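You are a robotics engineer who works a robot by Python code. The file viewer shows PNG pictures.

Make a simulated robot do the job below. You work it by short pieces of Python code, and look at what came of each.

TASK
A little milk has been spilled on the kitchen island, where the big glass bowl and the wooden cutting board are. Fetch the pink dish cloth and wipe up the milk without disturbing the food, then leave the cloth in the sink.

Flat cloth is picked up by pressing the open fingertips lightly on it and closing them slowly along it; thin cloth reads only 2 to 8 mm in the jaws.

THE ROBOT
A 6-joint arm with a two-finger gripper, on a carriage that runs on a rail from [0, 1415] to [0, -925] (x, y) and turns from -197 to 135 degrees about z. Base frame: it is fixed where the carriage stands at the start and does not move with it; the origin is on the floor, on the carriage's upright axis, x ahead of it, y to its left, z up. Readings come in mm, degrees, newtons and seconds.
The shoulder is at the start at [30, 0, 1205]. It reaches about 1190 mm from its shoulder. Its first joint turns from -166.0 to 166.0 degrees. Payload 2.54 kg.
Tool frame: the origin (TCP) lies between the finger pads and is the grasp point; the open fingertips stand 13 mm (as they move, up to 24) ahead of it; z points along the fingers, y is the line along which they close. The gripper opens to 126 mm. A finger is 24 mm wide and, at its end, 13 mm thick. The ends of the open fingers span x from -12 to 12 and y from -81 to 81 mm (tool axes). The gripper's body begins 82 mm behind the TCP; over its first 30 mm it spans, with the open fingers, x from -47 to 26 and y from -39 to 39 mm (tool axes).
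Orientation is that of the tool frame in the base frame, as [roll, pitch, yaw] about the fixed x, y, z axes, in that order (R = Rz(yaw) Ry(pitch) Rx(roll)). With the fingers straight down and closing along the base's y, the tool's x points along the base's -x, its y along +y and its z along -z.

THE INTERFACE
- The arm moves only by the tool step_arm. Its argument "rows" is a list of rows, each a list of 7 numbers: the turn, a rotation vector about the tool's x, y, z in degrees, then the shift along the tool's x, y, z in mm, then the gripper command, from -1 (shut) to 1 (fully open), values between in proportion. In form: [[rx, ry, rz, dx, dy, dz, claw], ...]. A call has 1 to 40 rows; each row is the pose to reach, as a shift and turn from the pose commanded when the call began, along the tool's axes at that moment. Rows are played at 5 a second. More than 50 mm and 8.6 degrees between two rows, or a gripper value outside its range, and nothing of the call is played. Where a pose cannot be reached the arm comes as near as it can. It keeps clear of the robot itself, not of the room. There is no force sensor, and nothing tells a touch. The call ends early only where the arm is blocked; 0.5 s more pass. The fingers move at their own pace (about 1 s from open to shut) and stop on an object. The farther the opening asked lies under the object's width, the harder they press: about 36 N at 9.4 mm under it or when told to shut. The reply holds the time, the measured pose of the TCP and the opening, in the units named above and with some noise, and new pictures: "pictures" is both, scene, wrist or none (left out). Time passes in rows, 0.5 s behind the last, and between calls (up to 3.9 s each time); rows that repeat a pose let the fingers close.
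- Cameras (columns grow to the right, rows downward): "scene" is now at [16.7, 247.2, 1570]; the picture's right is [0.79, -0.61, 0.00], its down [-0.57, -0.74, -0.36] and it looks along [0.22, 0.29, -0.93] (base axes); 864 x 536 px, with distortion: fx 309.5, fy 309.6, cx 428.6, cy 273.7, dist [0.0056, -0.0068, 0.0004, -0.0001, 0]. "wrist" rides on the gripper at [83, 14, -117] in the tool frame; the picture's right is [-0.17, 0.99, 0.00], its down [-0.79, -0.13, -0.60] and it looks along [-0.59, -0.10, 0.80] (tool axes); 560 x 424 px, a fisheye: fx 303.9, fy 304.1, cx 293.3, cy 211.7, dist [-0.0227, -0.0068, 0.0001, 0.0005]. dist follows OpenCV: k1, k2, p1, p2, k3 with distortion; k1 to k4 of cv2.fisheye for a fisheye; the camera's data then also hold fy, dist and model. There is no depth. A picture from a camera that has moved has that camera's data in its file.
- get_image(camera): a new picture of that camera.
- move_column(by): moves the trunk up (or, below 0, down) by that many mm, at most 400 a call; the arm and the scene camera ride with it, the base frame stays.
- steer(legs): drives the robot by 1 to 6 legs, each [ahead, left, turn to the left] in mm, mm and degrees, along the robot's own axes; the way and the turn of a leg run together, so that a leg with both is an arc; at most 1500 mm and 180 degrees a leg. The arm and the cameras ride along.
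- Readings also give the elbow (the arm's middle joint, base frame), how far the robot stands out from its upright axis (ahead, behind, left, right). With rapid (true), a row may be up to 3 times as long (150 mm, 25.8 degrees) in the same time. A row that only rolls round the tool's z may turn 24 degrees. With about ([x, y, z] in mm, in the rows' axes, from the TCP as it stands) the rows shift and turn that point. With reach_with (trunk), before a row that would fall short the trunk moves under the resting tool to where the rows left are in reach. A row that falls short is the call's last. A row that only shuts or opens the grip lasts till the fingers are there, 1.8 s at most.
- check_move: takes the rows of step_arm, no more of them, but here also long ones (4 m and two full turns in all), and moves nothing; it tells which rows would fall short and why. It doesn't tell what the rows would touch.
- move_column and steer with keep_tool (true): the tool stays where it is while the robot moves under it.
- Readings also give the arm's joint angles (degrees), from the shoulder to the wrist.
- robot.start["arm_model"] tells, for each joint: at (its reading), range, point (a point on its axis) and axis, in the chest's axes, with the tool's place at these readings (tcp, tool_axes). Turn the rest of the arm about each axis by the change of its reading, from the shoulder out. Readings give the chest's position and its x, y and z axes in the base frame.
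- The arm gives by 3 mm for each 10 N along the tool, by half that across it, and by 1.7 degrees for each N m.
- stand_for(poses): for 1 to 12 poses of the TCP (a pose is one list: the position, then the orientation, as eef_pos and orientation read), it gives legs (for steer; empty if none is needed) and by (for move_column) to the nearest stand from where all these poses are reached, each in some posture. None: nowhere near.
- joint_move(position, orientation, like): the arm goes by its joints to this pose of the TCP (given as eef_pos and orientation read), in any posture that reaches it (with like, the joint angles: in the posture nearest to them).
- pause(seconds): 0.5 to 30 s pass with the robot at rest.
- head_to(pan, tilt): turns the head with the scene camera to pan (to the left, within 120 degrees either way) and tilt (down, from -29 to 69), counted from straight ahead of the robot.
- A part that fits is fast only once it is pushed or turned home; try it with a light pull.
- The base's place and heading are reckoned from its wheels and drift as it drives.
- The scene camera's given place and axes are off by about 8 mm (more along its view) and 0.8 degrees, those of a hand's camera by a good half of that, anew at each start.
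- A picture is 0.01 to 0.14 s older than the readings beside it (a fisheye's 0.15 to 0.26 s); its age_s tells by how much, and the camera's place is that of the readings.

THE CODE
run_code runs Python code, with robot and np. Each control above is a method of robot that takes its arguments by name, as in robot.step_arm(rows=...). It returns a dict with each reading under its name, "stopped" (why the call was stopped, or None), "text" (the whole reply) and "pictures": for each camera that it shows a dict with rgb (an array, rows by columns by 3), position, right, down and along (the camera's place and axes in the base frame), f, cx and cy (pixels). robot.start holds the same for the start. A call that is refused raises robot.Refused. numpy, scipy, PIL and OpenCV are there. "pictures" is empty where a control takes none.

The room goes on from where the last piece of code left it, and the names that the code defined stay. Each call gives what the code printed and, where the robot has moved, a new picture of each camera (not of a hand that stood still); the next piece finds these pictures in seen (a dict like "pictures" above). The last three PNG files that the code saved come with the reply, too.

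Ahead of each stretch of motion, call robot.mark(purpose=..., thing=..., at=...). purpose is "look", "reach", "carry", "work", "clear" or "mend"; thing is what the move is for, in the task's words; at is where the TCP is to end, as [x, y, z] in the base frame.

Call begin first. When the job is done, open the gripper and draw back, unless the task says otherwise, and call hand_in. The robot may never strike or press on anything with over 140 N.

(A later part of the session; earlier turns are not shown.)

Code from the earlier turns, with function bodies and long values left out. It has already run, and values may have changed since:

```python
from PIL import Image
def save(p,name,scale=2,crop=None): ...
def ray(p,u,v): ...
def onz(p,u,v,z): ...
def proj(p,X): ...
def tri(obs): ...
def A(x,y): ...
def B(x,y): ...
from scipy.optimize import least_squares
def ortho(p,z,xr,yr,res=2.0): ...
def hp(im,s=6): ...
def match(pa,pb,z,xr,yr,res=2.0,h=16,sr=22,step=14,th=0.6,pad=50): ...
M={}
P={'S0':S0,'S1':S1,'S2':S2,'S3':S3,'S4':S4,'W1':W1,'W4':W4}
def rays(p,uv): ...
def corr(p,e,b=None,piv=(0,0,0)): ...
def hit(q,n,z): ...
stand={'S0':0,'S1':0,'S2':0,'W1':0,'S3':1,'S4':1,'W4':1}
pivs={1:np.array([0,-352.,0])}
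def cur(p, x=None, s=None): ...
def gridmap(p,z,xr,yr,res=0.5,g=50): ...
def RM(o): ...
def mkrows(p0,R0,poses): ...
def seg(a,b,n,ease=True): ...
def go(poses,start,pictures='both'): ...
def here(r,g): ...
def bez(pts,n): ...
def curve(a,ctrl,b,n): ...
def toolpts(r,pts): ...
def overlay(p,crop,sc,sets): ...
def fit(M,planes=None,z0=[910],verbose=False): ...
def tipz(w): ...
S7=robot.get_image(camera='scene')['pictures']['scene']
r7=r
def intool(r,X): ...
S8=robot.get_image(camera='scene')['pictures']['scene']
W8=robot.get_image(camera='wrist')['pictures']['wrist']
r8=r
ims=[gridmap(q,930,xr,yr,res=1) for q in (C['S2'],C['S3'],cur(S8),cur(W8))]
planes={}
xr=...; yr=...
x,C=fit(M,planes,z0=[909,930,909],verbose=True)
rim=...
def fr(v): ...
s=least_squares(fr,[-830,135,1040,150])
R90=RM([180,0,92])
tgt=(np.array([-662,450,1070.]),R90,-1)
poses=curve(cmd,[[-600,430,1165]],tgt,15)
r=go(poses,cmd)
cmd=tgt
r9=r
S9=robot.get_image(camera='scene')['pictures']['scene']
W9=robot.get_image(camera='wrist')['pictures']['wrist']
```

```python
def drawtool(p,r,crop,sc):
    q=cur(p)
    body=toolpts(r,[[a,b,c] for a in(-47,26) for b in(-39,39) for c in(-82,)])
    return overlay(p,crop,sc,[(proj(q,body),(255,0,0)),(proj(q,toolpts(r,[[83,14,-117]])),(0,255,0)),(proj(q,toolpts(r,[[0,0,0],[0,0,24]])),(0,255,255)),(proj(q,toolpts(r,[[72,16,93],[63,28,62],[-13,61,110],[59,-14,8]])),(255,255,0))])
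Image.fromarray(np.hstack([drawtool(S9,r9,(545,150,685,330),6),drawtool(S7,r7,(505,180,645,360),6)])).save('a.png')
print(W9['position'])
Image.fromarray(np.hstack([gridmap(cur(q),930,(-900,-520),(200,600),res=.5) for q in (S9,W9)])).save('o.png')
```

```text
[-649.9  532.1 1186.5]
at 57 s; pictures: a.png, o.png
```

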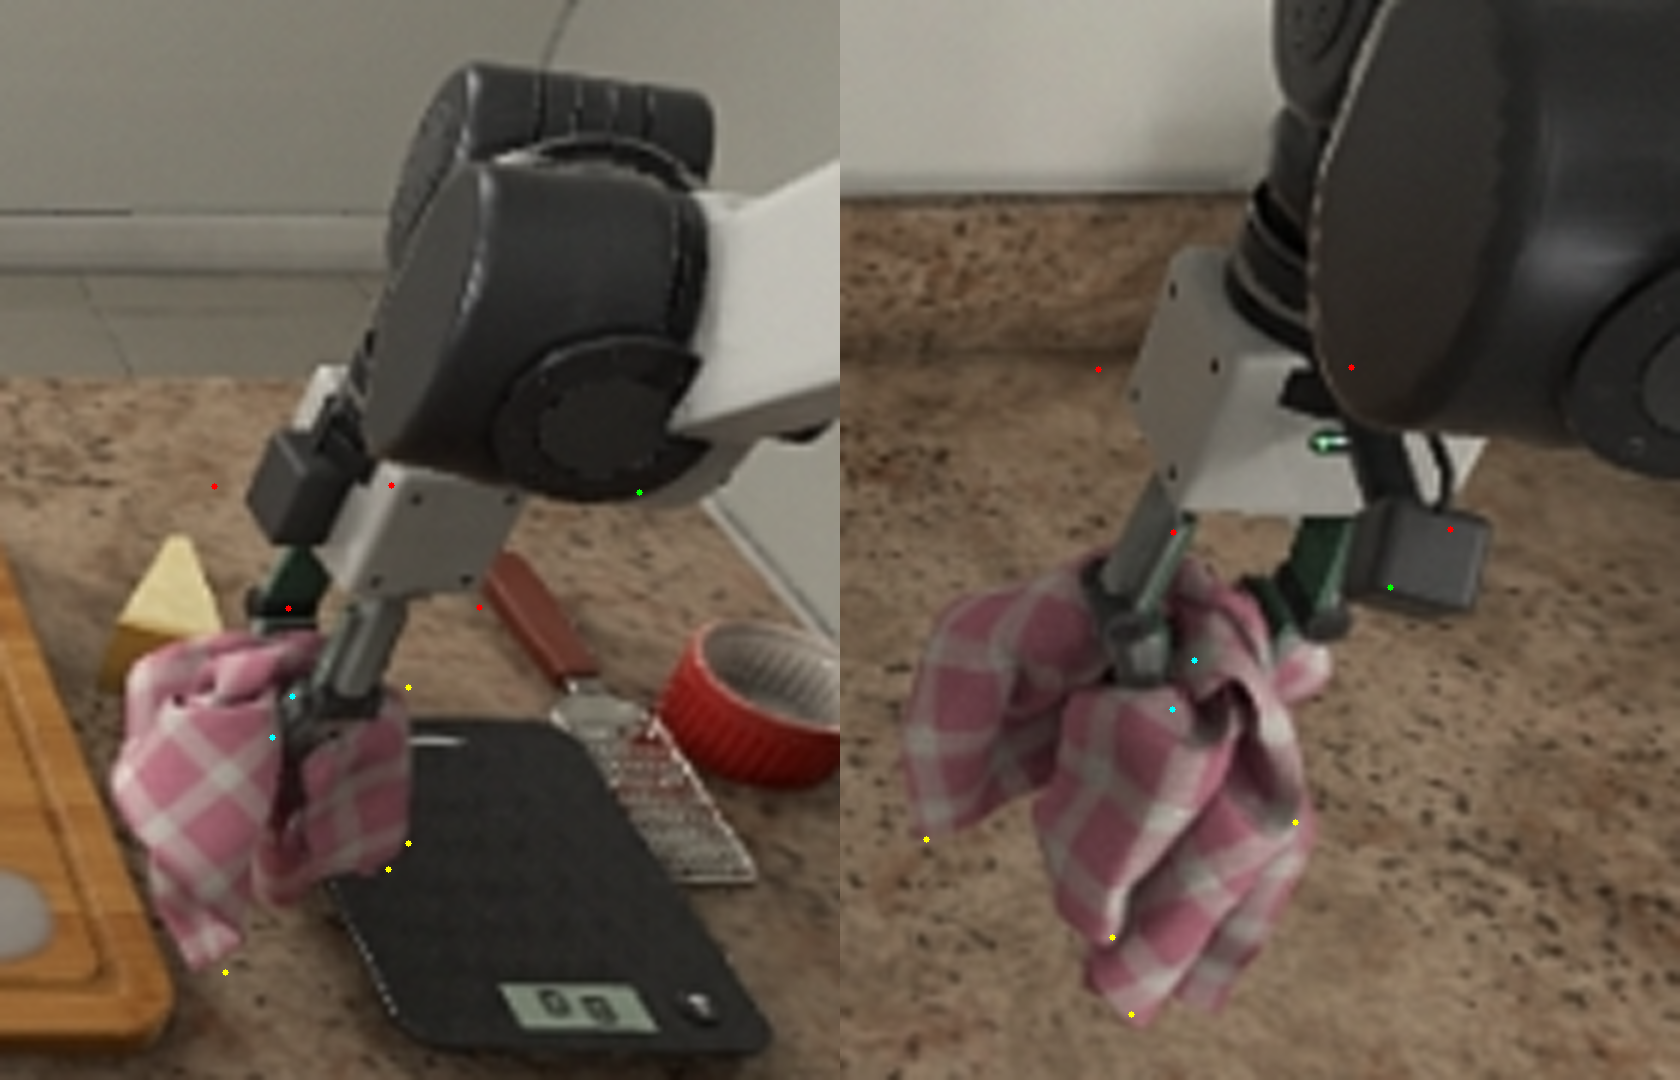

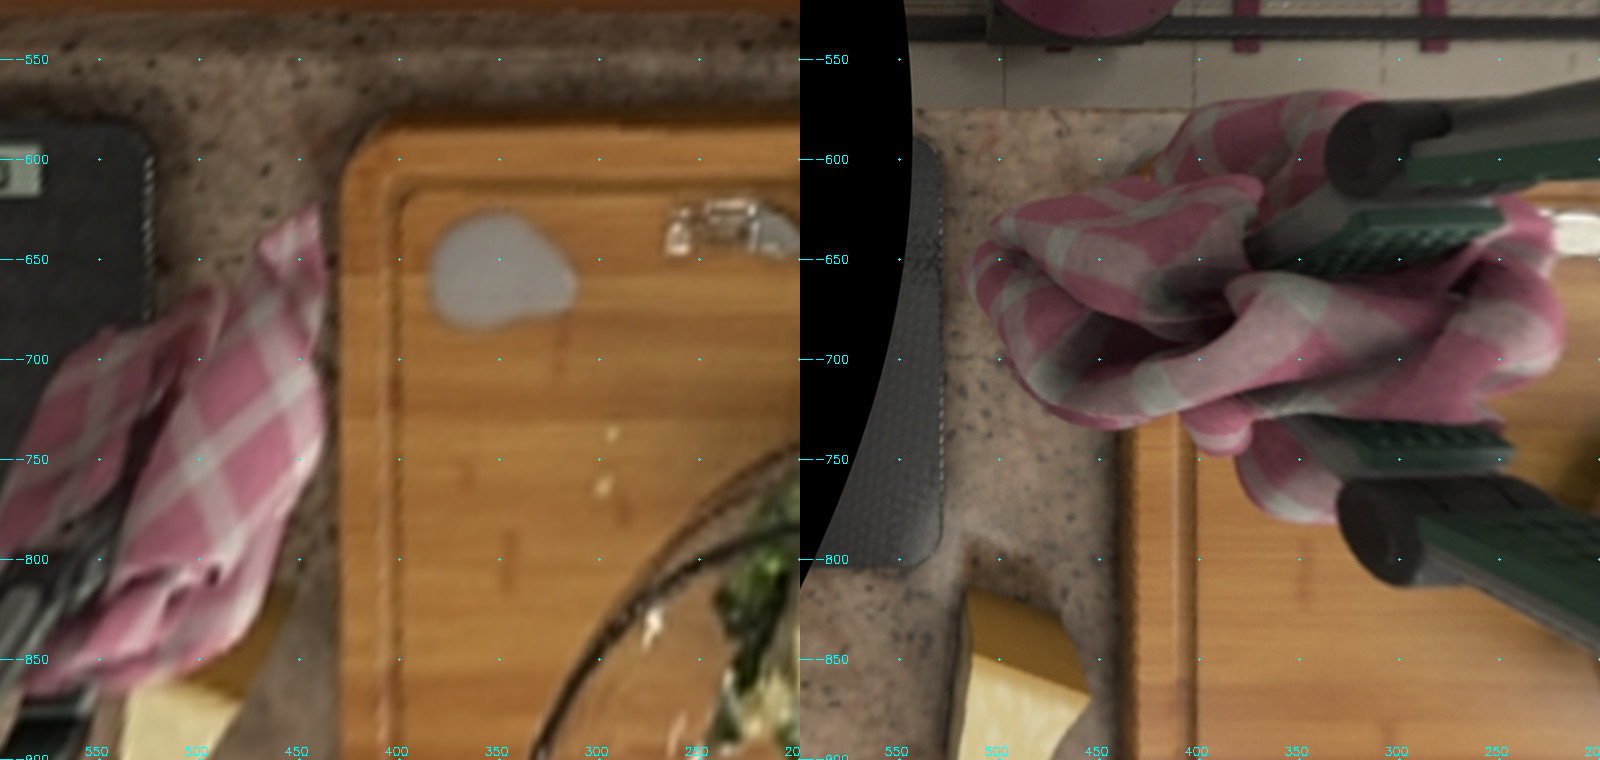

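```python
robot.mark(purpose='work',thing='wipe up the milk',at=[-663,352,962])
tgt=(np.array([-663,352,962.]),R90,-1)
poses=curve(cmd,[[-662,432,1010],[-663,400,972]],tgt,11)
r=go(poses,cmd);cmd=tgt;r10=r
S10=robot.get_image(camera='scene')['pictures']['scene'];W10=robot.get_image(camera='wrist')['pictures']['wrist']
save(S10,'a.png',8,(470,200,630,340));save(W10,'w.png',2)
```

```text
{'time': 59.7, 'eef_pos': [-662.5, 352.5, 962.1], 'orientation': [-180.0, -0.1, 91.8], 'gripper_width': 3.8, 'joint angles': [11.1, 42.5, 0.0, 144.7, -0.1, 90.0, -101.3], 'stopped': None}
at 60 s; pictures: scene, wrist, a.png, w.png
```

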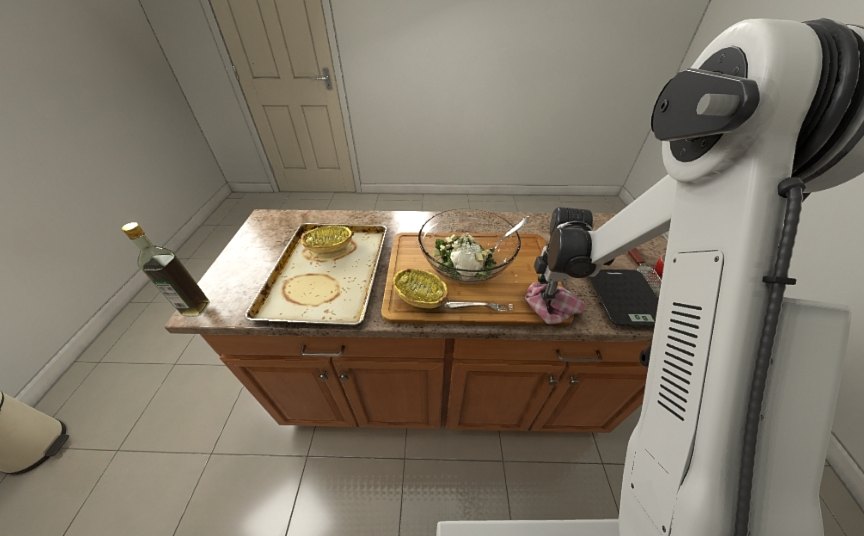

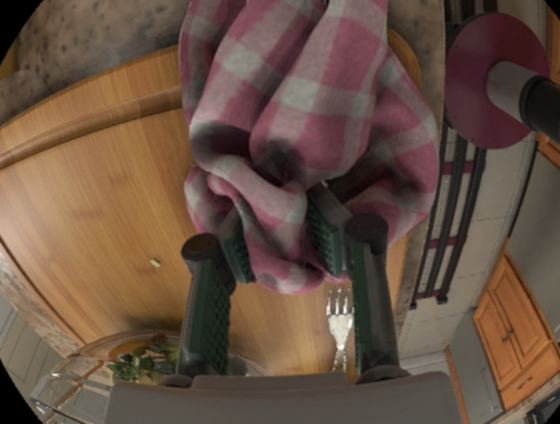

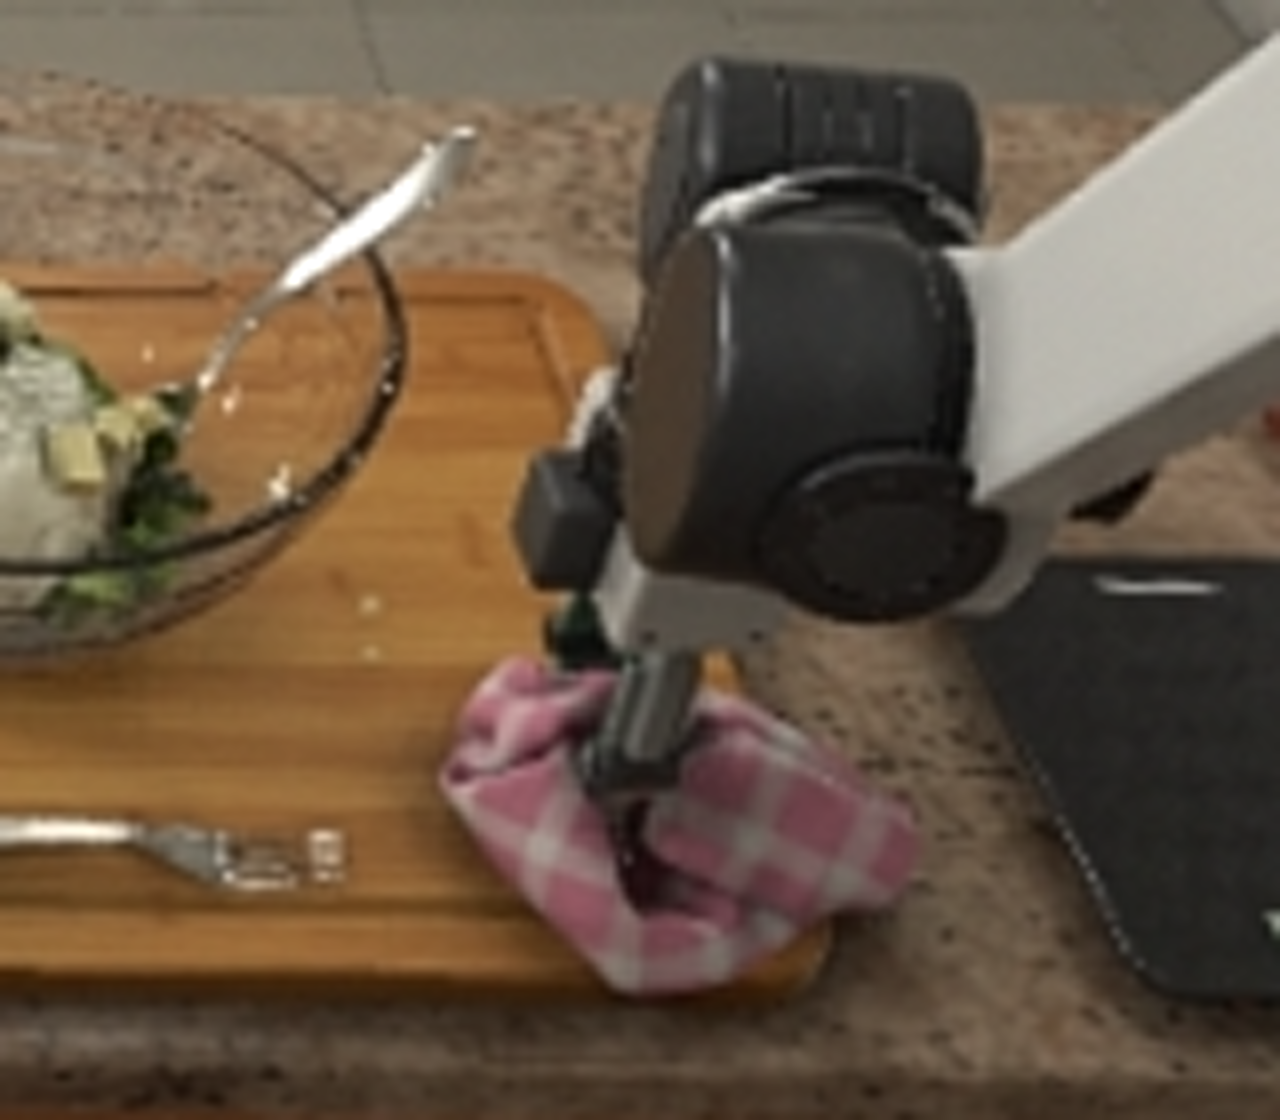

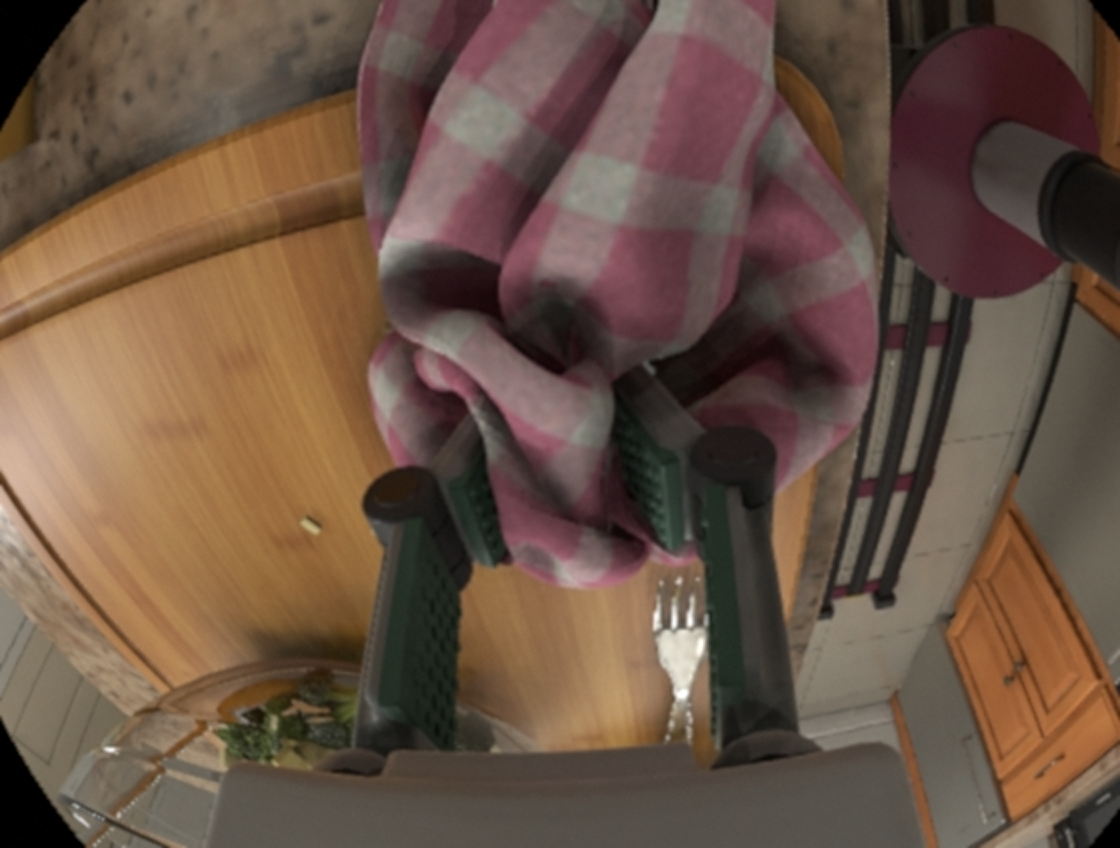

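```python
robot.mark(purpose='work',thing='wipe up the milk',at=[-652,392,953])
from scipy.interpolate import CubicSpline
def spl(pts,step):
    pts=np.array(pts,float);s=np.r_[0,np.cumsum(np.linalg.norm(np.diff(pts,axis=0),axis=1))]
    cs=CubicSpline(s,pts,bc_type='natural');n=int(np.ceil(s[-1]/step))
    return cs(np.linspace(0,s[-1],n+1)[1:])
pts=spl([cmd[0],[-668,338,955],[-664,325,953],[-653,332,953],[-648,360,953],[-652,392,953]],8)
poses=[(p,R90,-1) for p in pts];print(len(poses))
r=go(poses,cmd);cmd=poses[-1];r11=r
S11=robot.get_image(camera='scene')['pictures']['scene'];W11=robot.get_image(camera='wrist')['pictures']['wrist']
save(S11,'a.png',8,(470,200,630,340));save(W11,'w.png',2)
```

```text
13
{'time': 62.8, 'eef_pos': [-650.6, 391.8, 955.5], 'orientation': [179.9, 0.0, 91.9], 'gripper_width': 3.8, 'joint angles': [14.7, 43.0, 0.0, 145.6, 0.1, 90.1, -105.0], 'stopped': None}
at 64 s; pictures: scene, wrist, a.png, w.png
```

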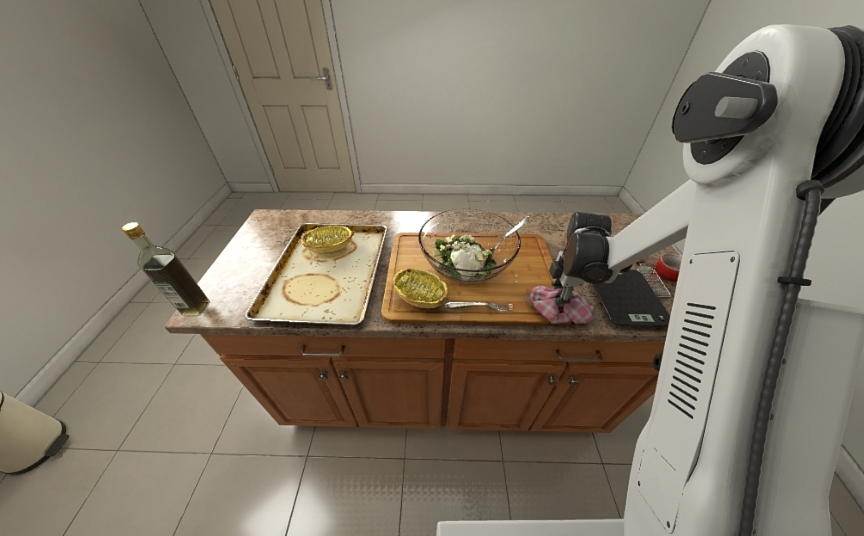

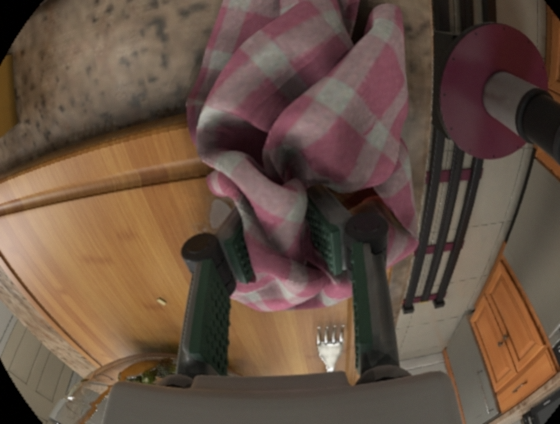

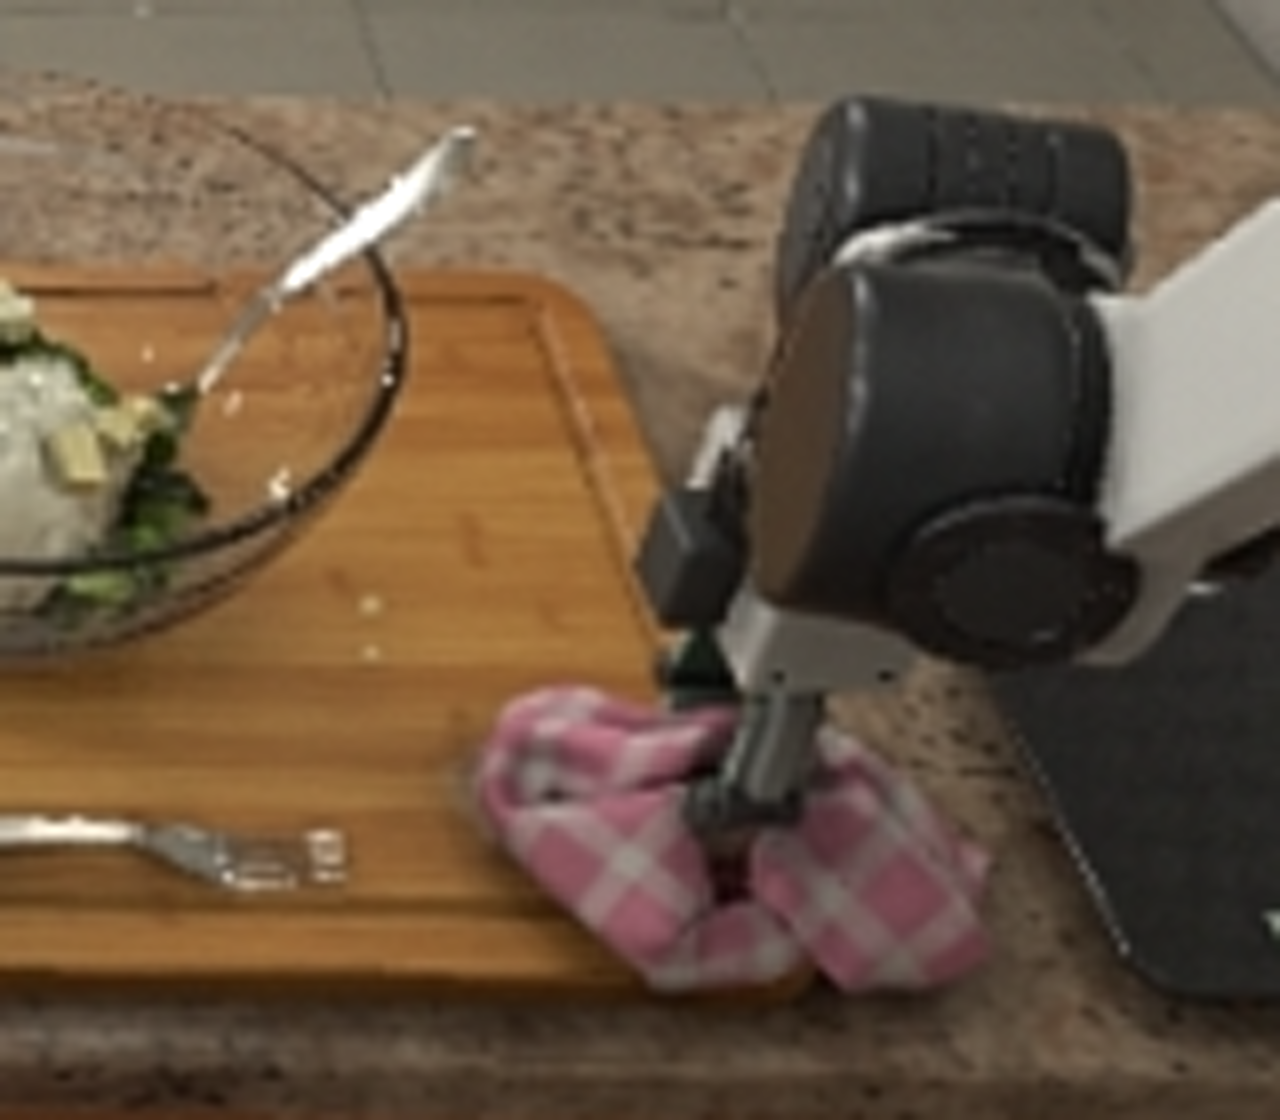

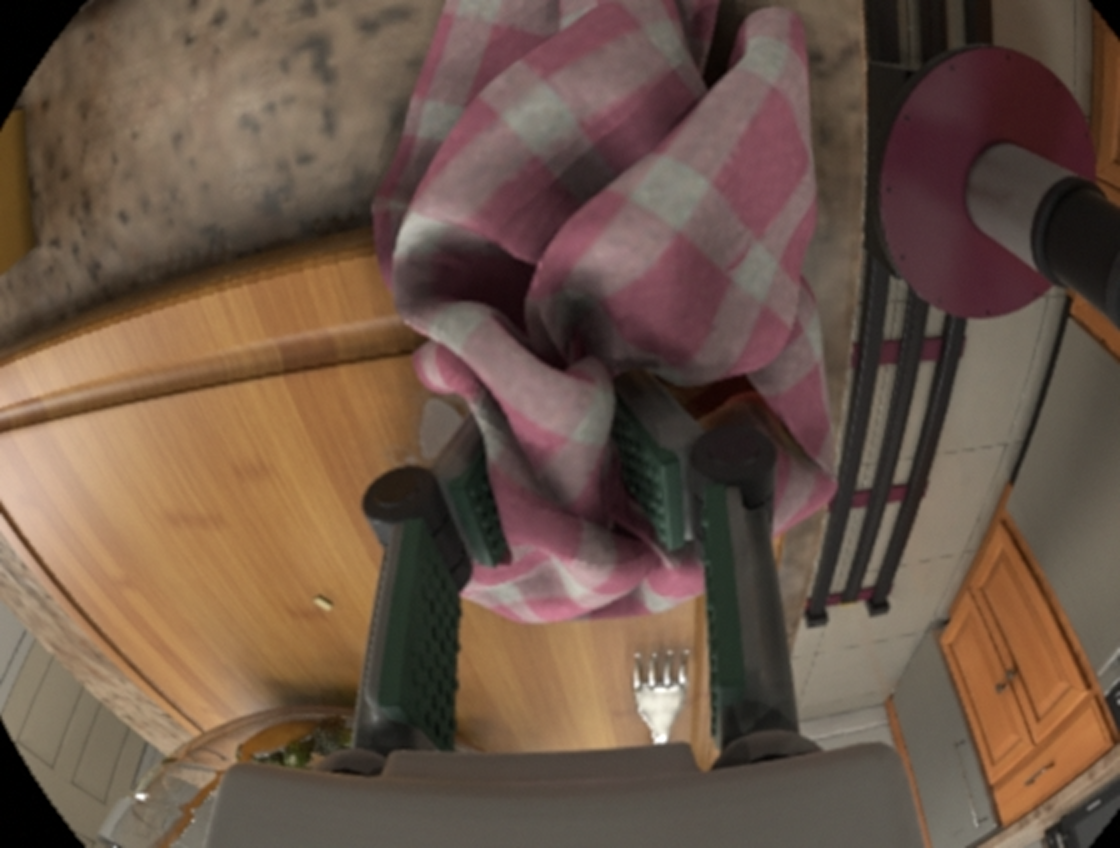

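```python
Image.fromarray(np.hstack([gridmap(cur(q),930,(-780,-540),(230,470),res=.3) for q in (S11,W11)])).save('o.png')
save(W11,'w.png',8,(180,160,280,260))
```

```text
at 64 s; pictures: o.png, w.png
```

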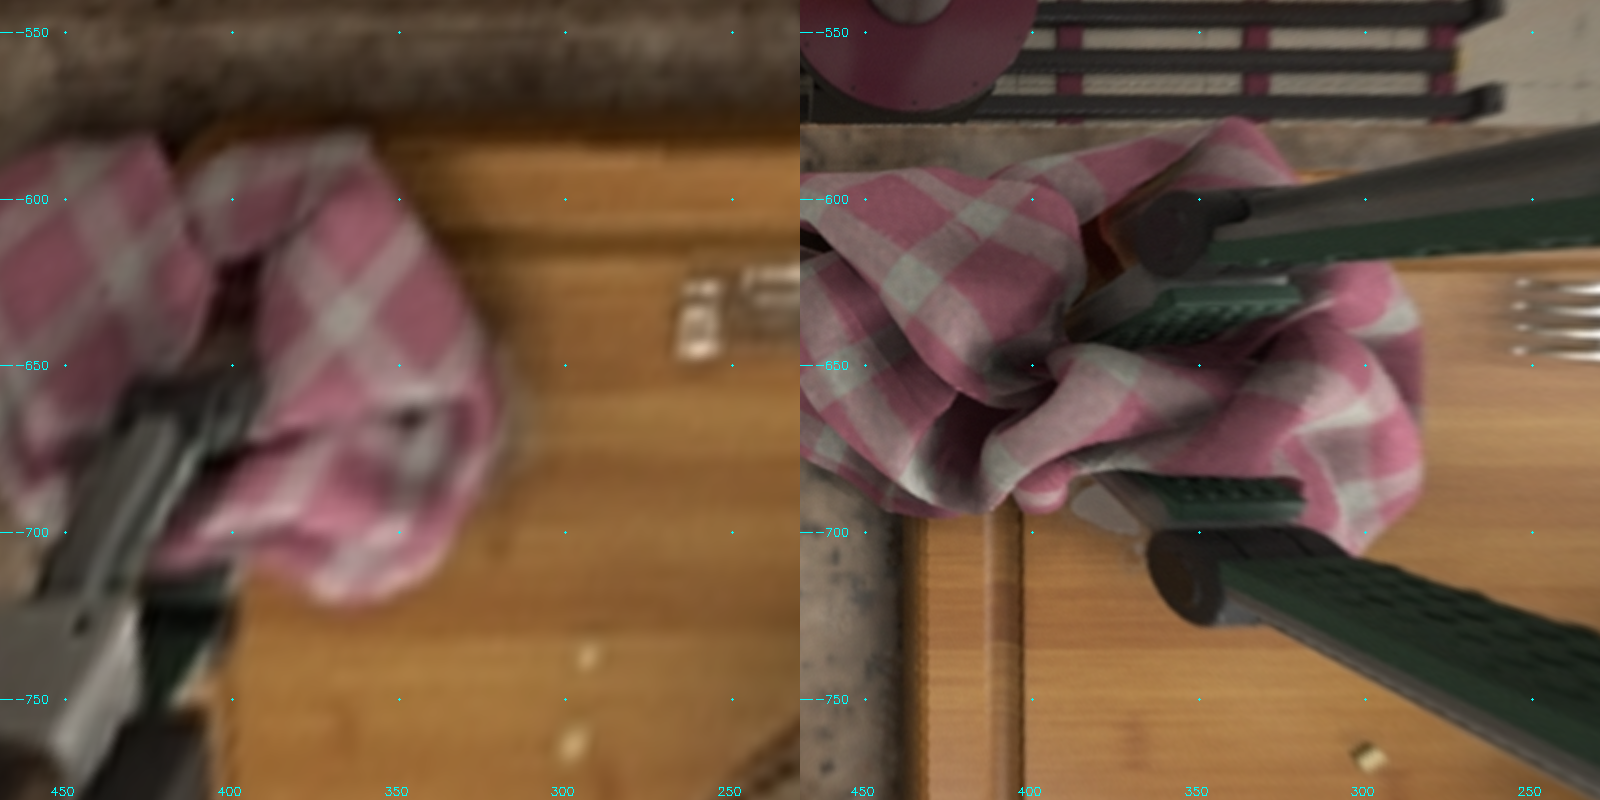

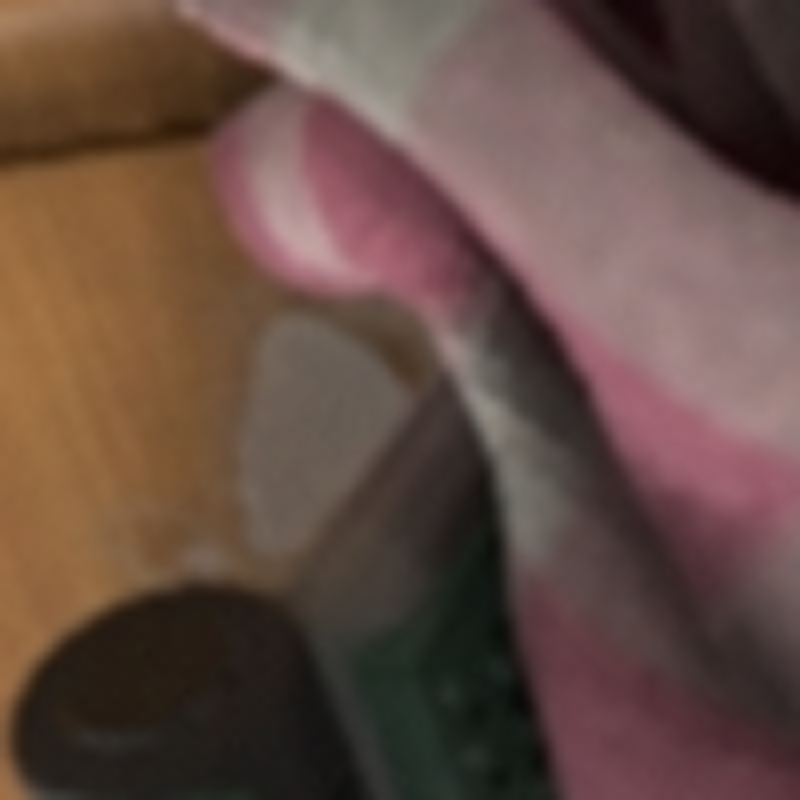

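```python
robot.mark(purpose='work',thing='wipe up the milk',at=[-662,440,1055])
tgt=(np.array([-662,440,1055.]),R90,-1)
poses=curve(cmd,[[-654,410,965],[-660,425,1010]],tgt,7)
r=go(poses,cmd);cmd=tgt;r12=r
S12=robot.get_image(camera='scene')['pictures']['scene'];W12=robot.get_image(camera='wrist')['pictures']['wrist']
save(S12,'a.png',10,(490,230,630,340));save(W12,'w.png',2)
Image.fromarray(np.hstack([gridmap(cur(q),930,(-780,-540),(230,470),res=.3) for q in (S9,S12)])).save('o.png')
```

```text
{'time': 66.4, 'eef_pos': [-661.5, 439.1, 1054.7], 'orientation': [-180.0, -0.1, 91.9], 'gripper_width': 3.8, 'joint angles': [18.6, 35.1, 0.0, 132.8, 0.0, 90.0, -108.9], 'stopped': None}
at 68 s; pictures: scene, wrist, a.png, w.png, o.png
```

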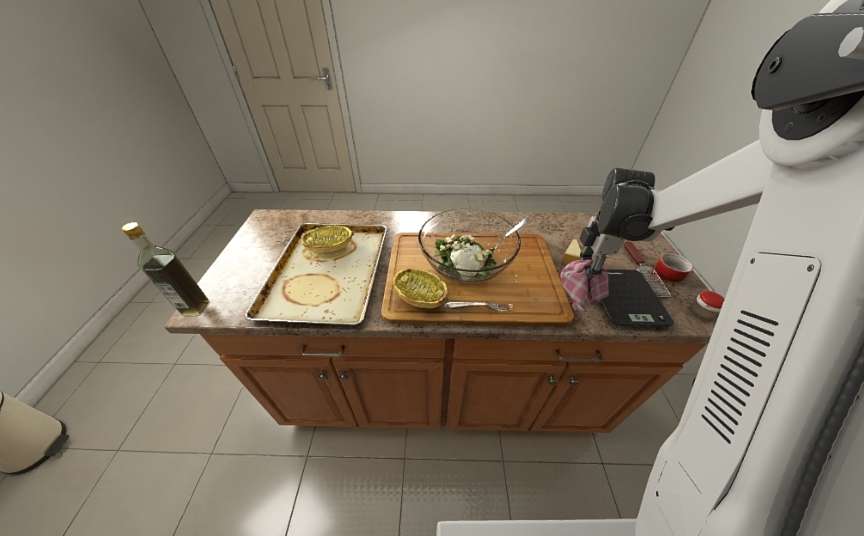

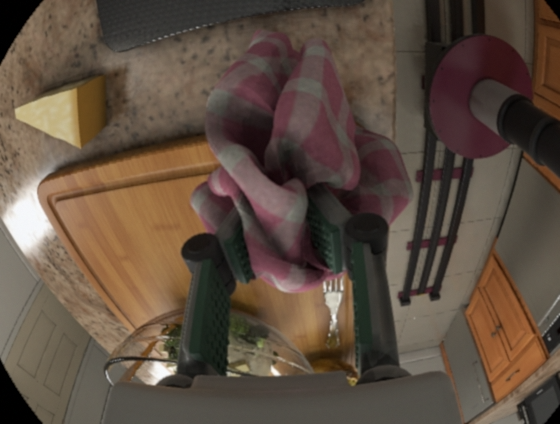

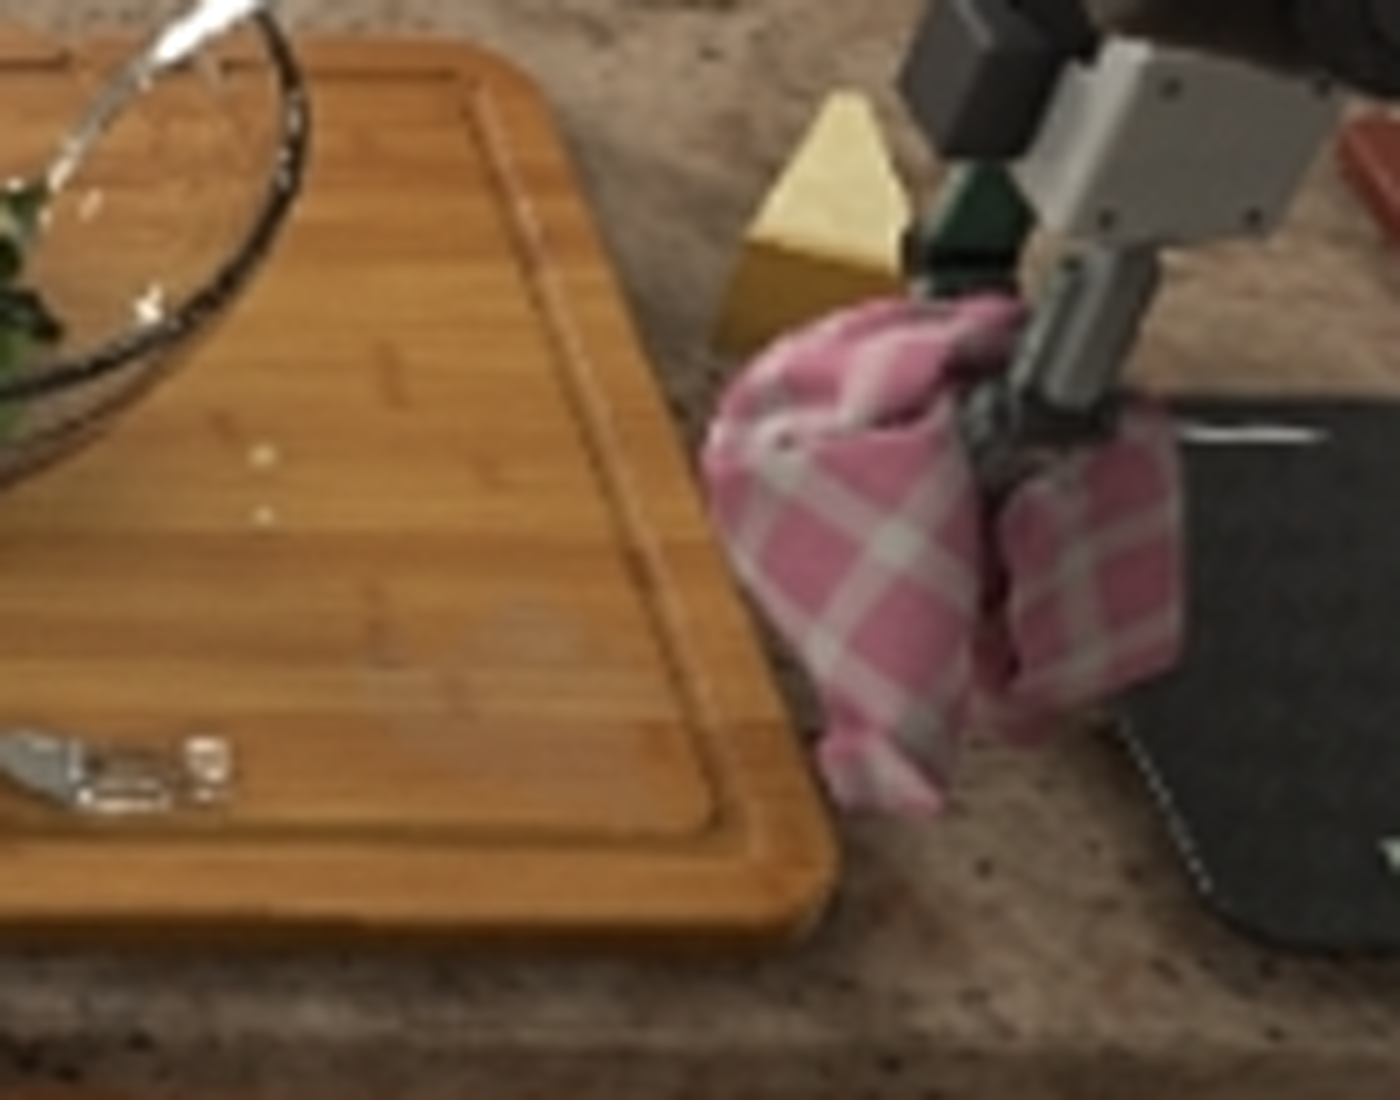

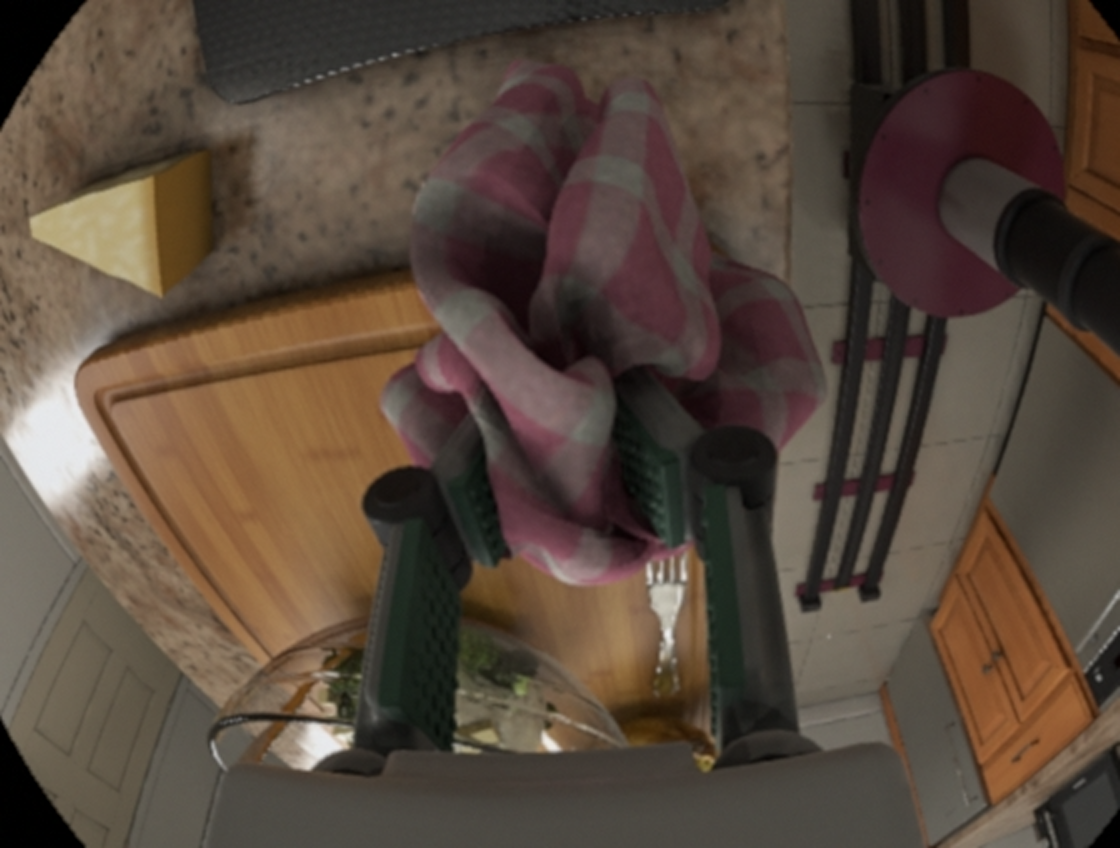

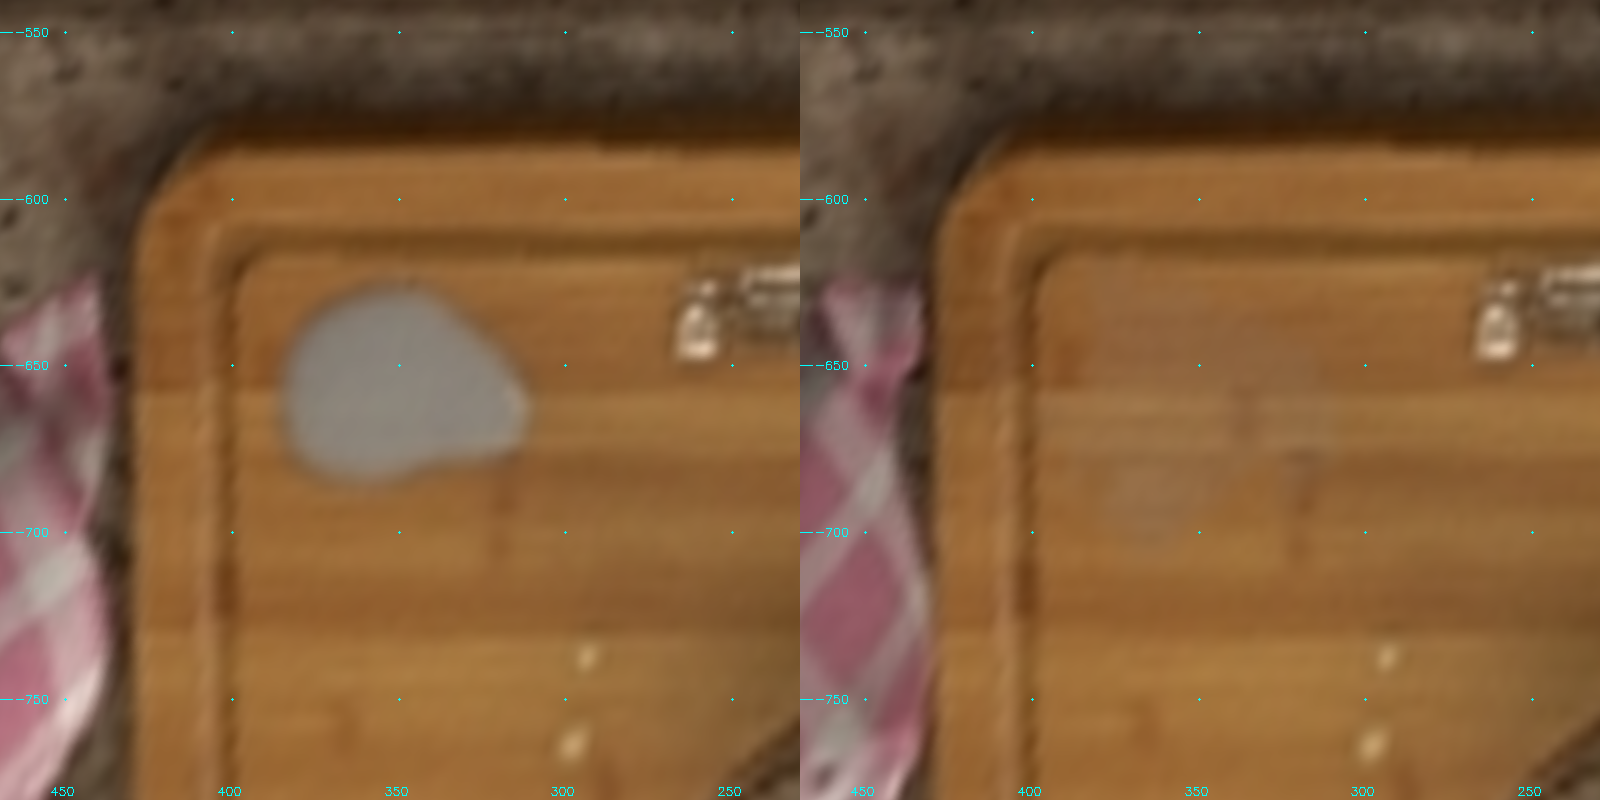

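```python
def avg(cam='scene',n=6):
    ps=[robot.get_image(camera=cam)['pictures'][cam] for _ in range(n)]
    q=dict(ps[-1]);q['rgb']=np.mean([p['rgb'].astype(np.float32) for p in ps],0);return q
def film(q,xr=(-780,-540),yr=(230,470)):
    q=cur(q);im=q['rgb'].astype(np.float32)
    v=im[...,2]/(im[...,0]+1);g=np.clip((v-0.3)/0.25,0,1)*255
    q2=dict(q);q2['rgb']=np.repeat(g[...,None],3,2).astype(np.uint8)
    return gridmap(q2,930,xr,yr,res=.3)
A12=avg()
Image.fromarray(np.hstack([film(S9),film(A12)])).save('o.png')
```

```text
at 69 s; pictures: o.png
```

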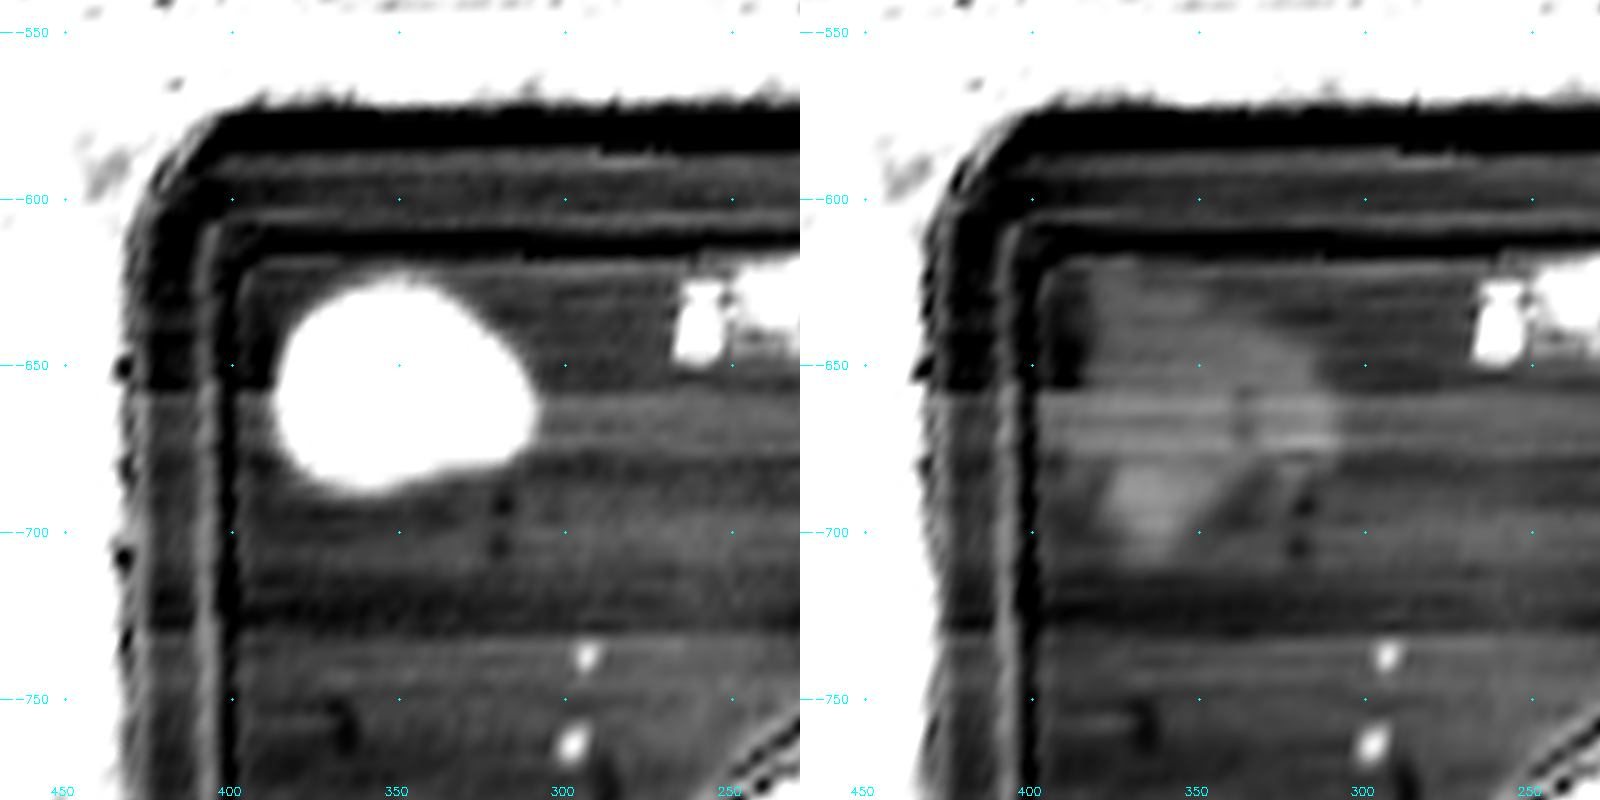

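```python
robot.mark(purpose='work',thing='wipe up the milk',at=[-668,320,952])
R115=RM([180,0,115])
pa=curve(cmd,[[-664,425,1005],[-680,400,965]],(np.array([-692,372,954.]),R115,-1),9)
pb=[(p,R115,-1) for p in spl([[-692,372,954],[-695,350,952],[-686,328,952],[-668,320,952]],9)]
poses=pa+pb
print(robot.check_move(rows=mkrows(cmd[0],cmd[1],poses))['text'])
r=go(poses,cmd);cmd=poses[-1];r13=r
S13=robot.get_image(camera='scene')['pictures']['scene'];W13=robot.get_image(camera='wrist')['pictures']['wrist']
save(S13,'a.png',8,(470,200,630,340));save(W13,'w.png',2)
```

```text
every row is in reach
{'time': 73.3, 'eef_pos': [-668.7, 319.0, 954.9], 'orientation': [-179.8, 0.2, 115.0], 'gripper_width': 3.8, 'joint angles': [8.1, 43.4, 0.0, 145.3, 0.2, 89.9, -121.5], 'stopped': None}
at 74 s; pictures: scene, wrist, a.png, w.png
```

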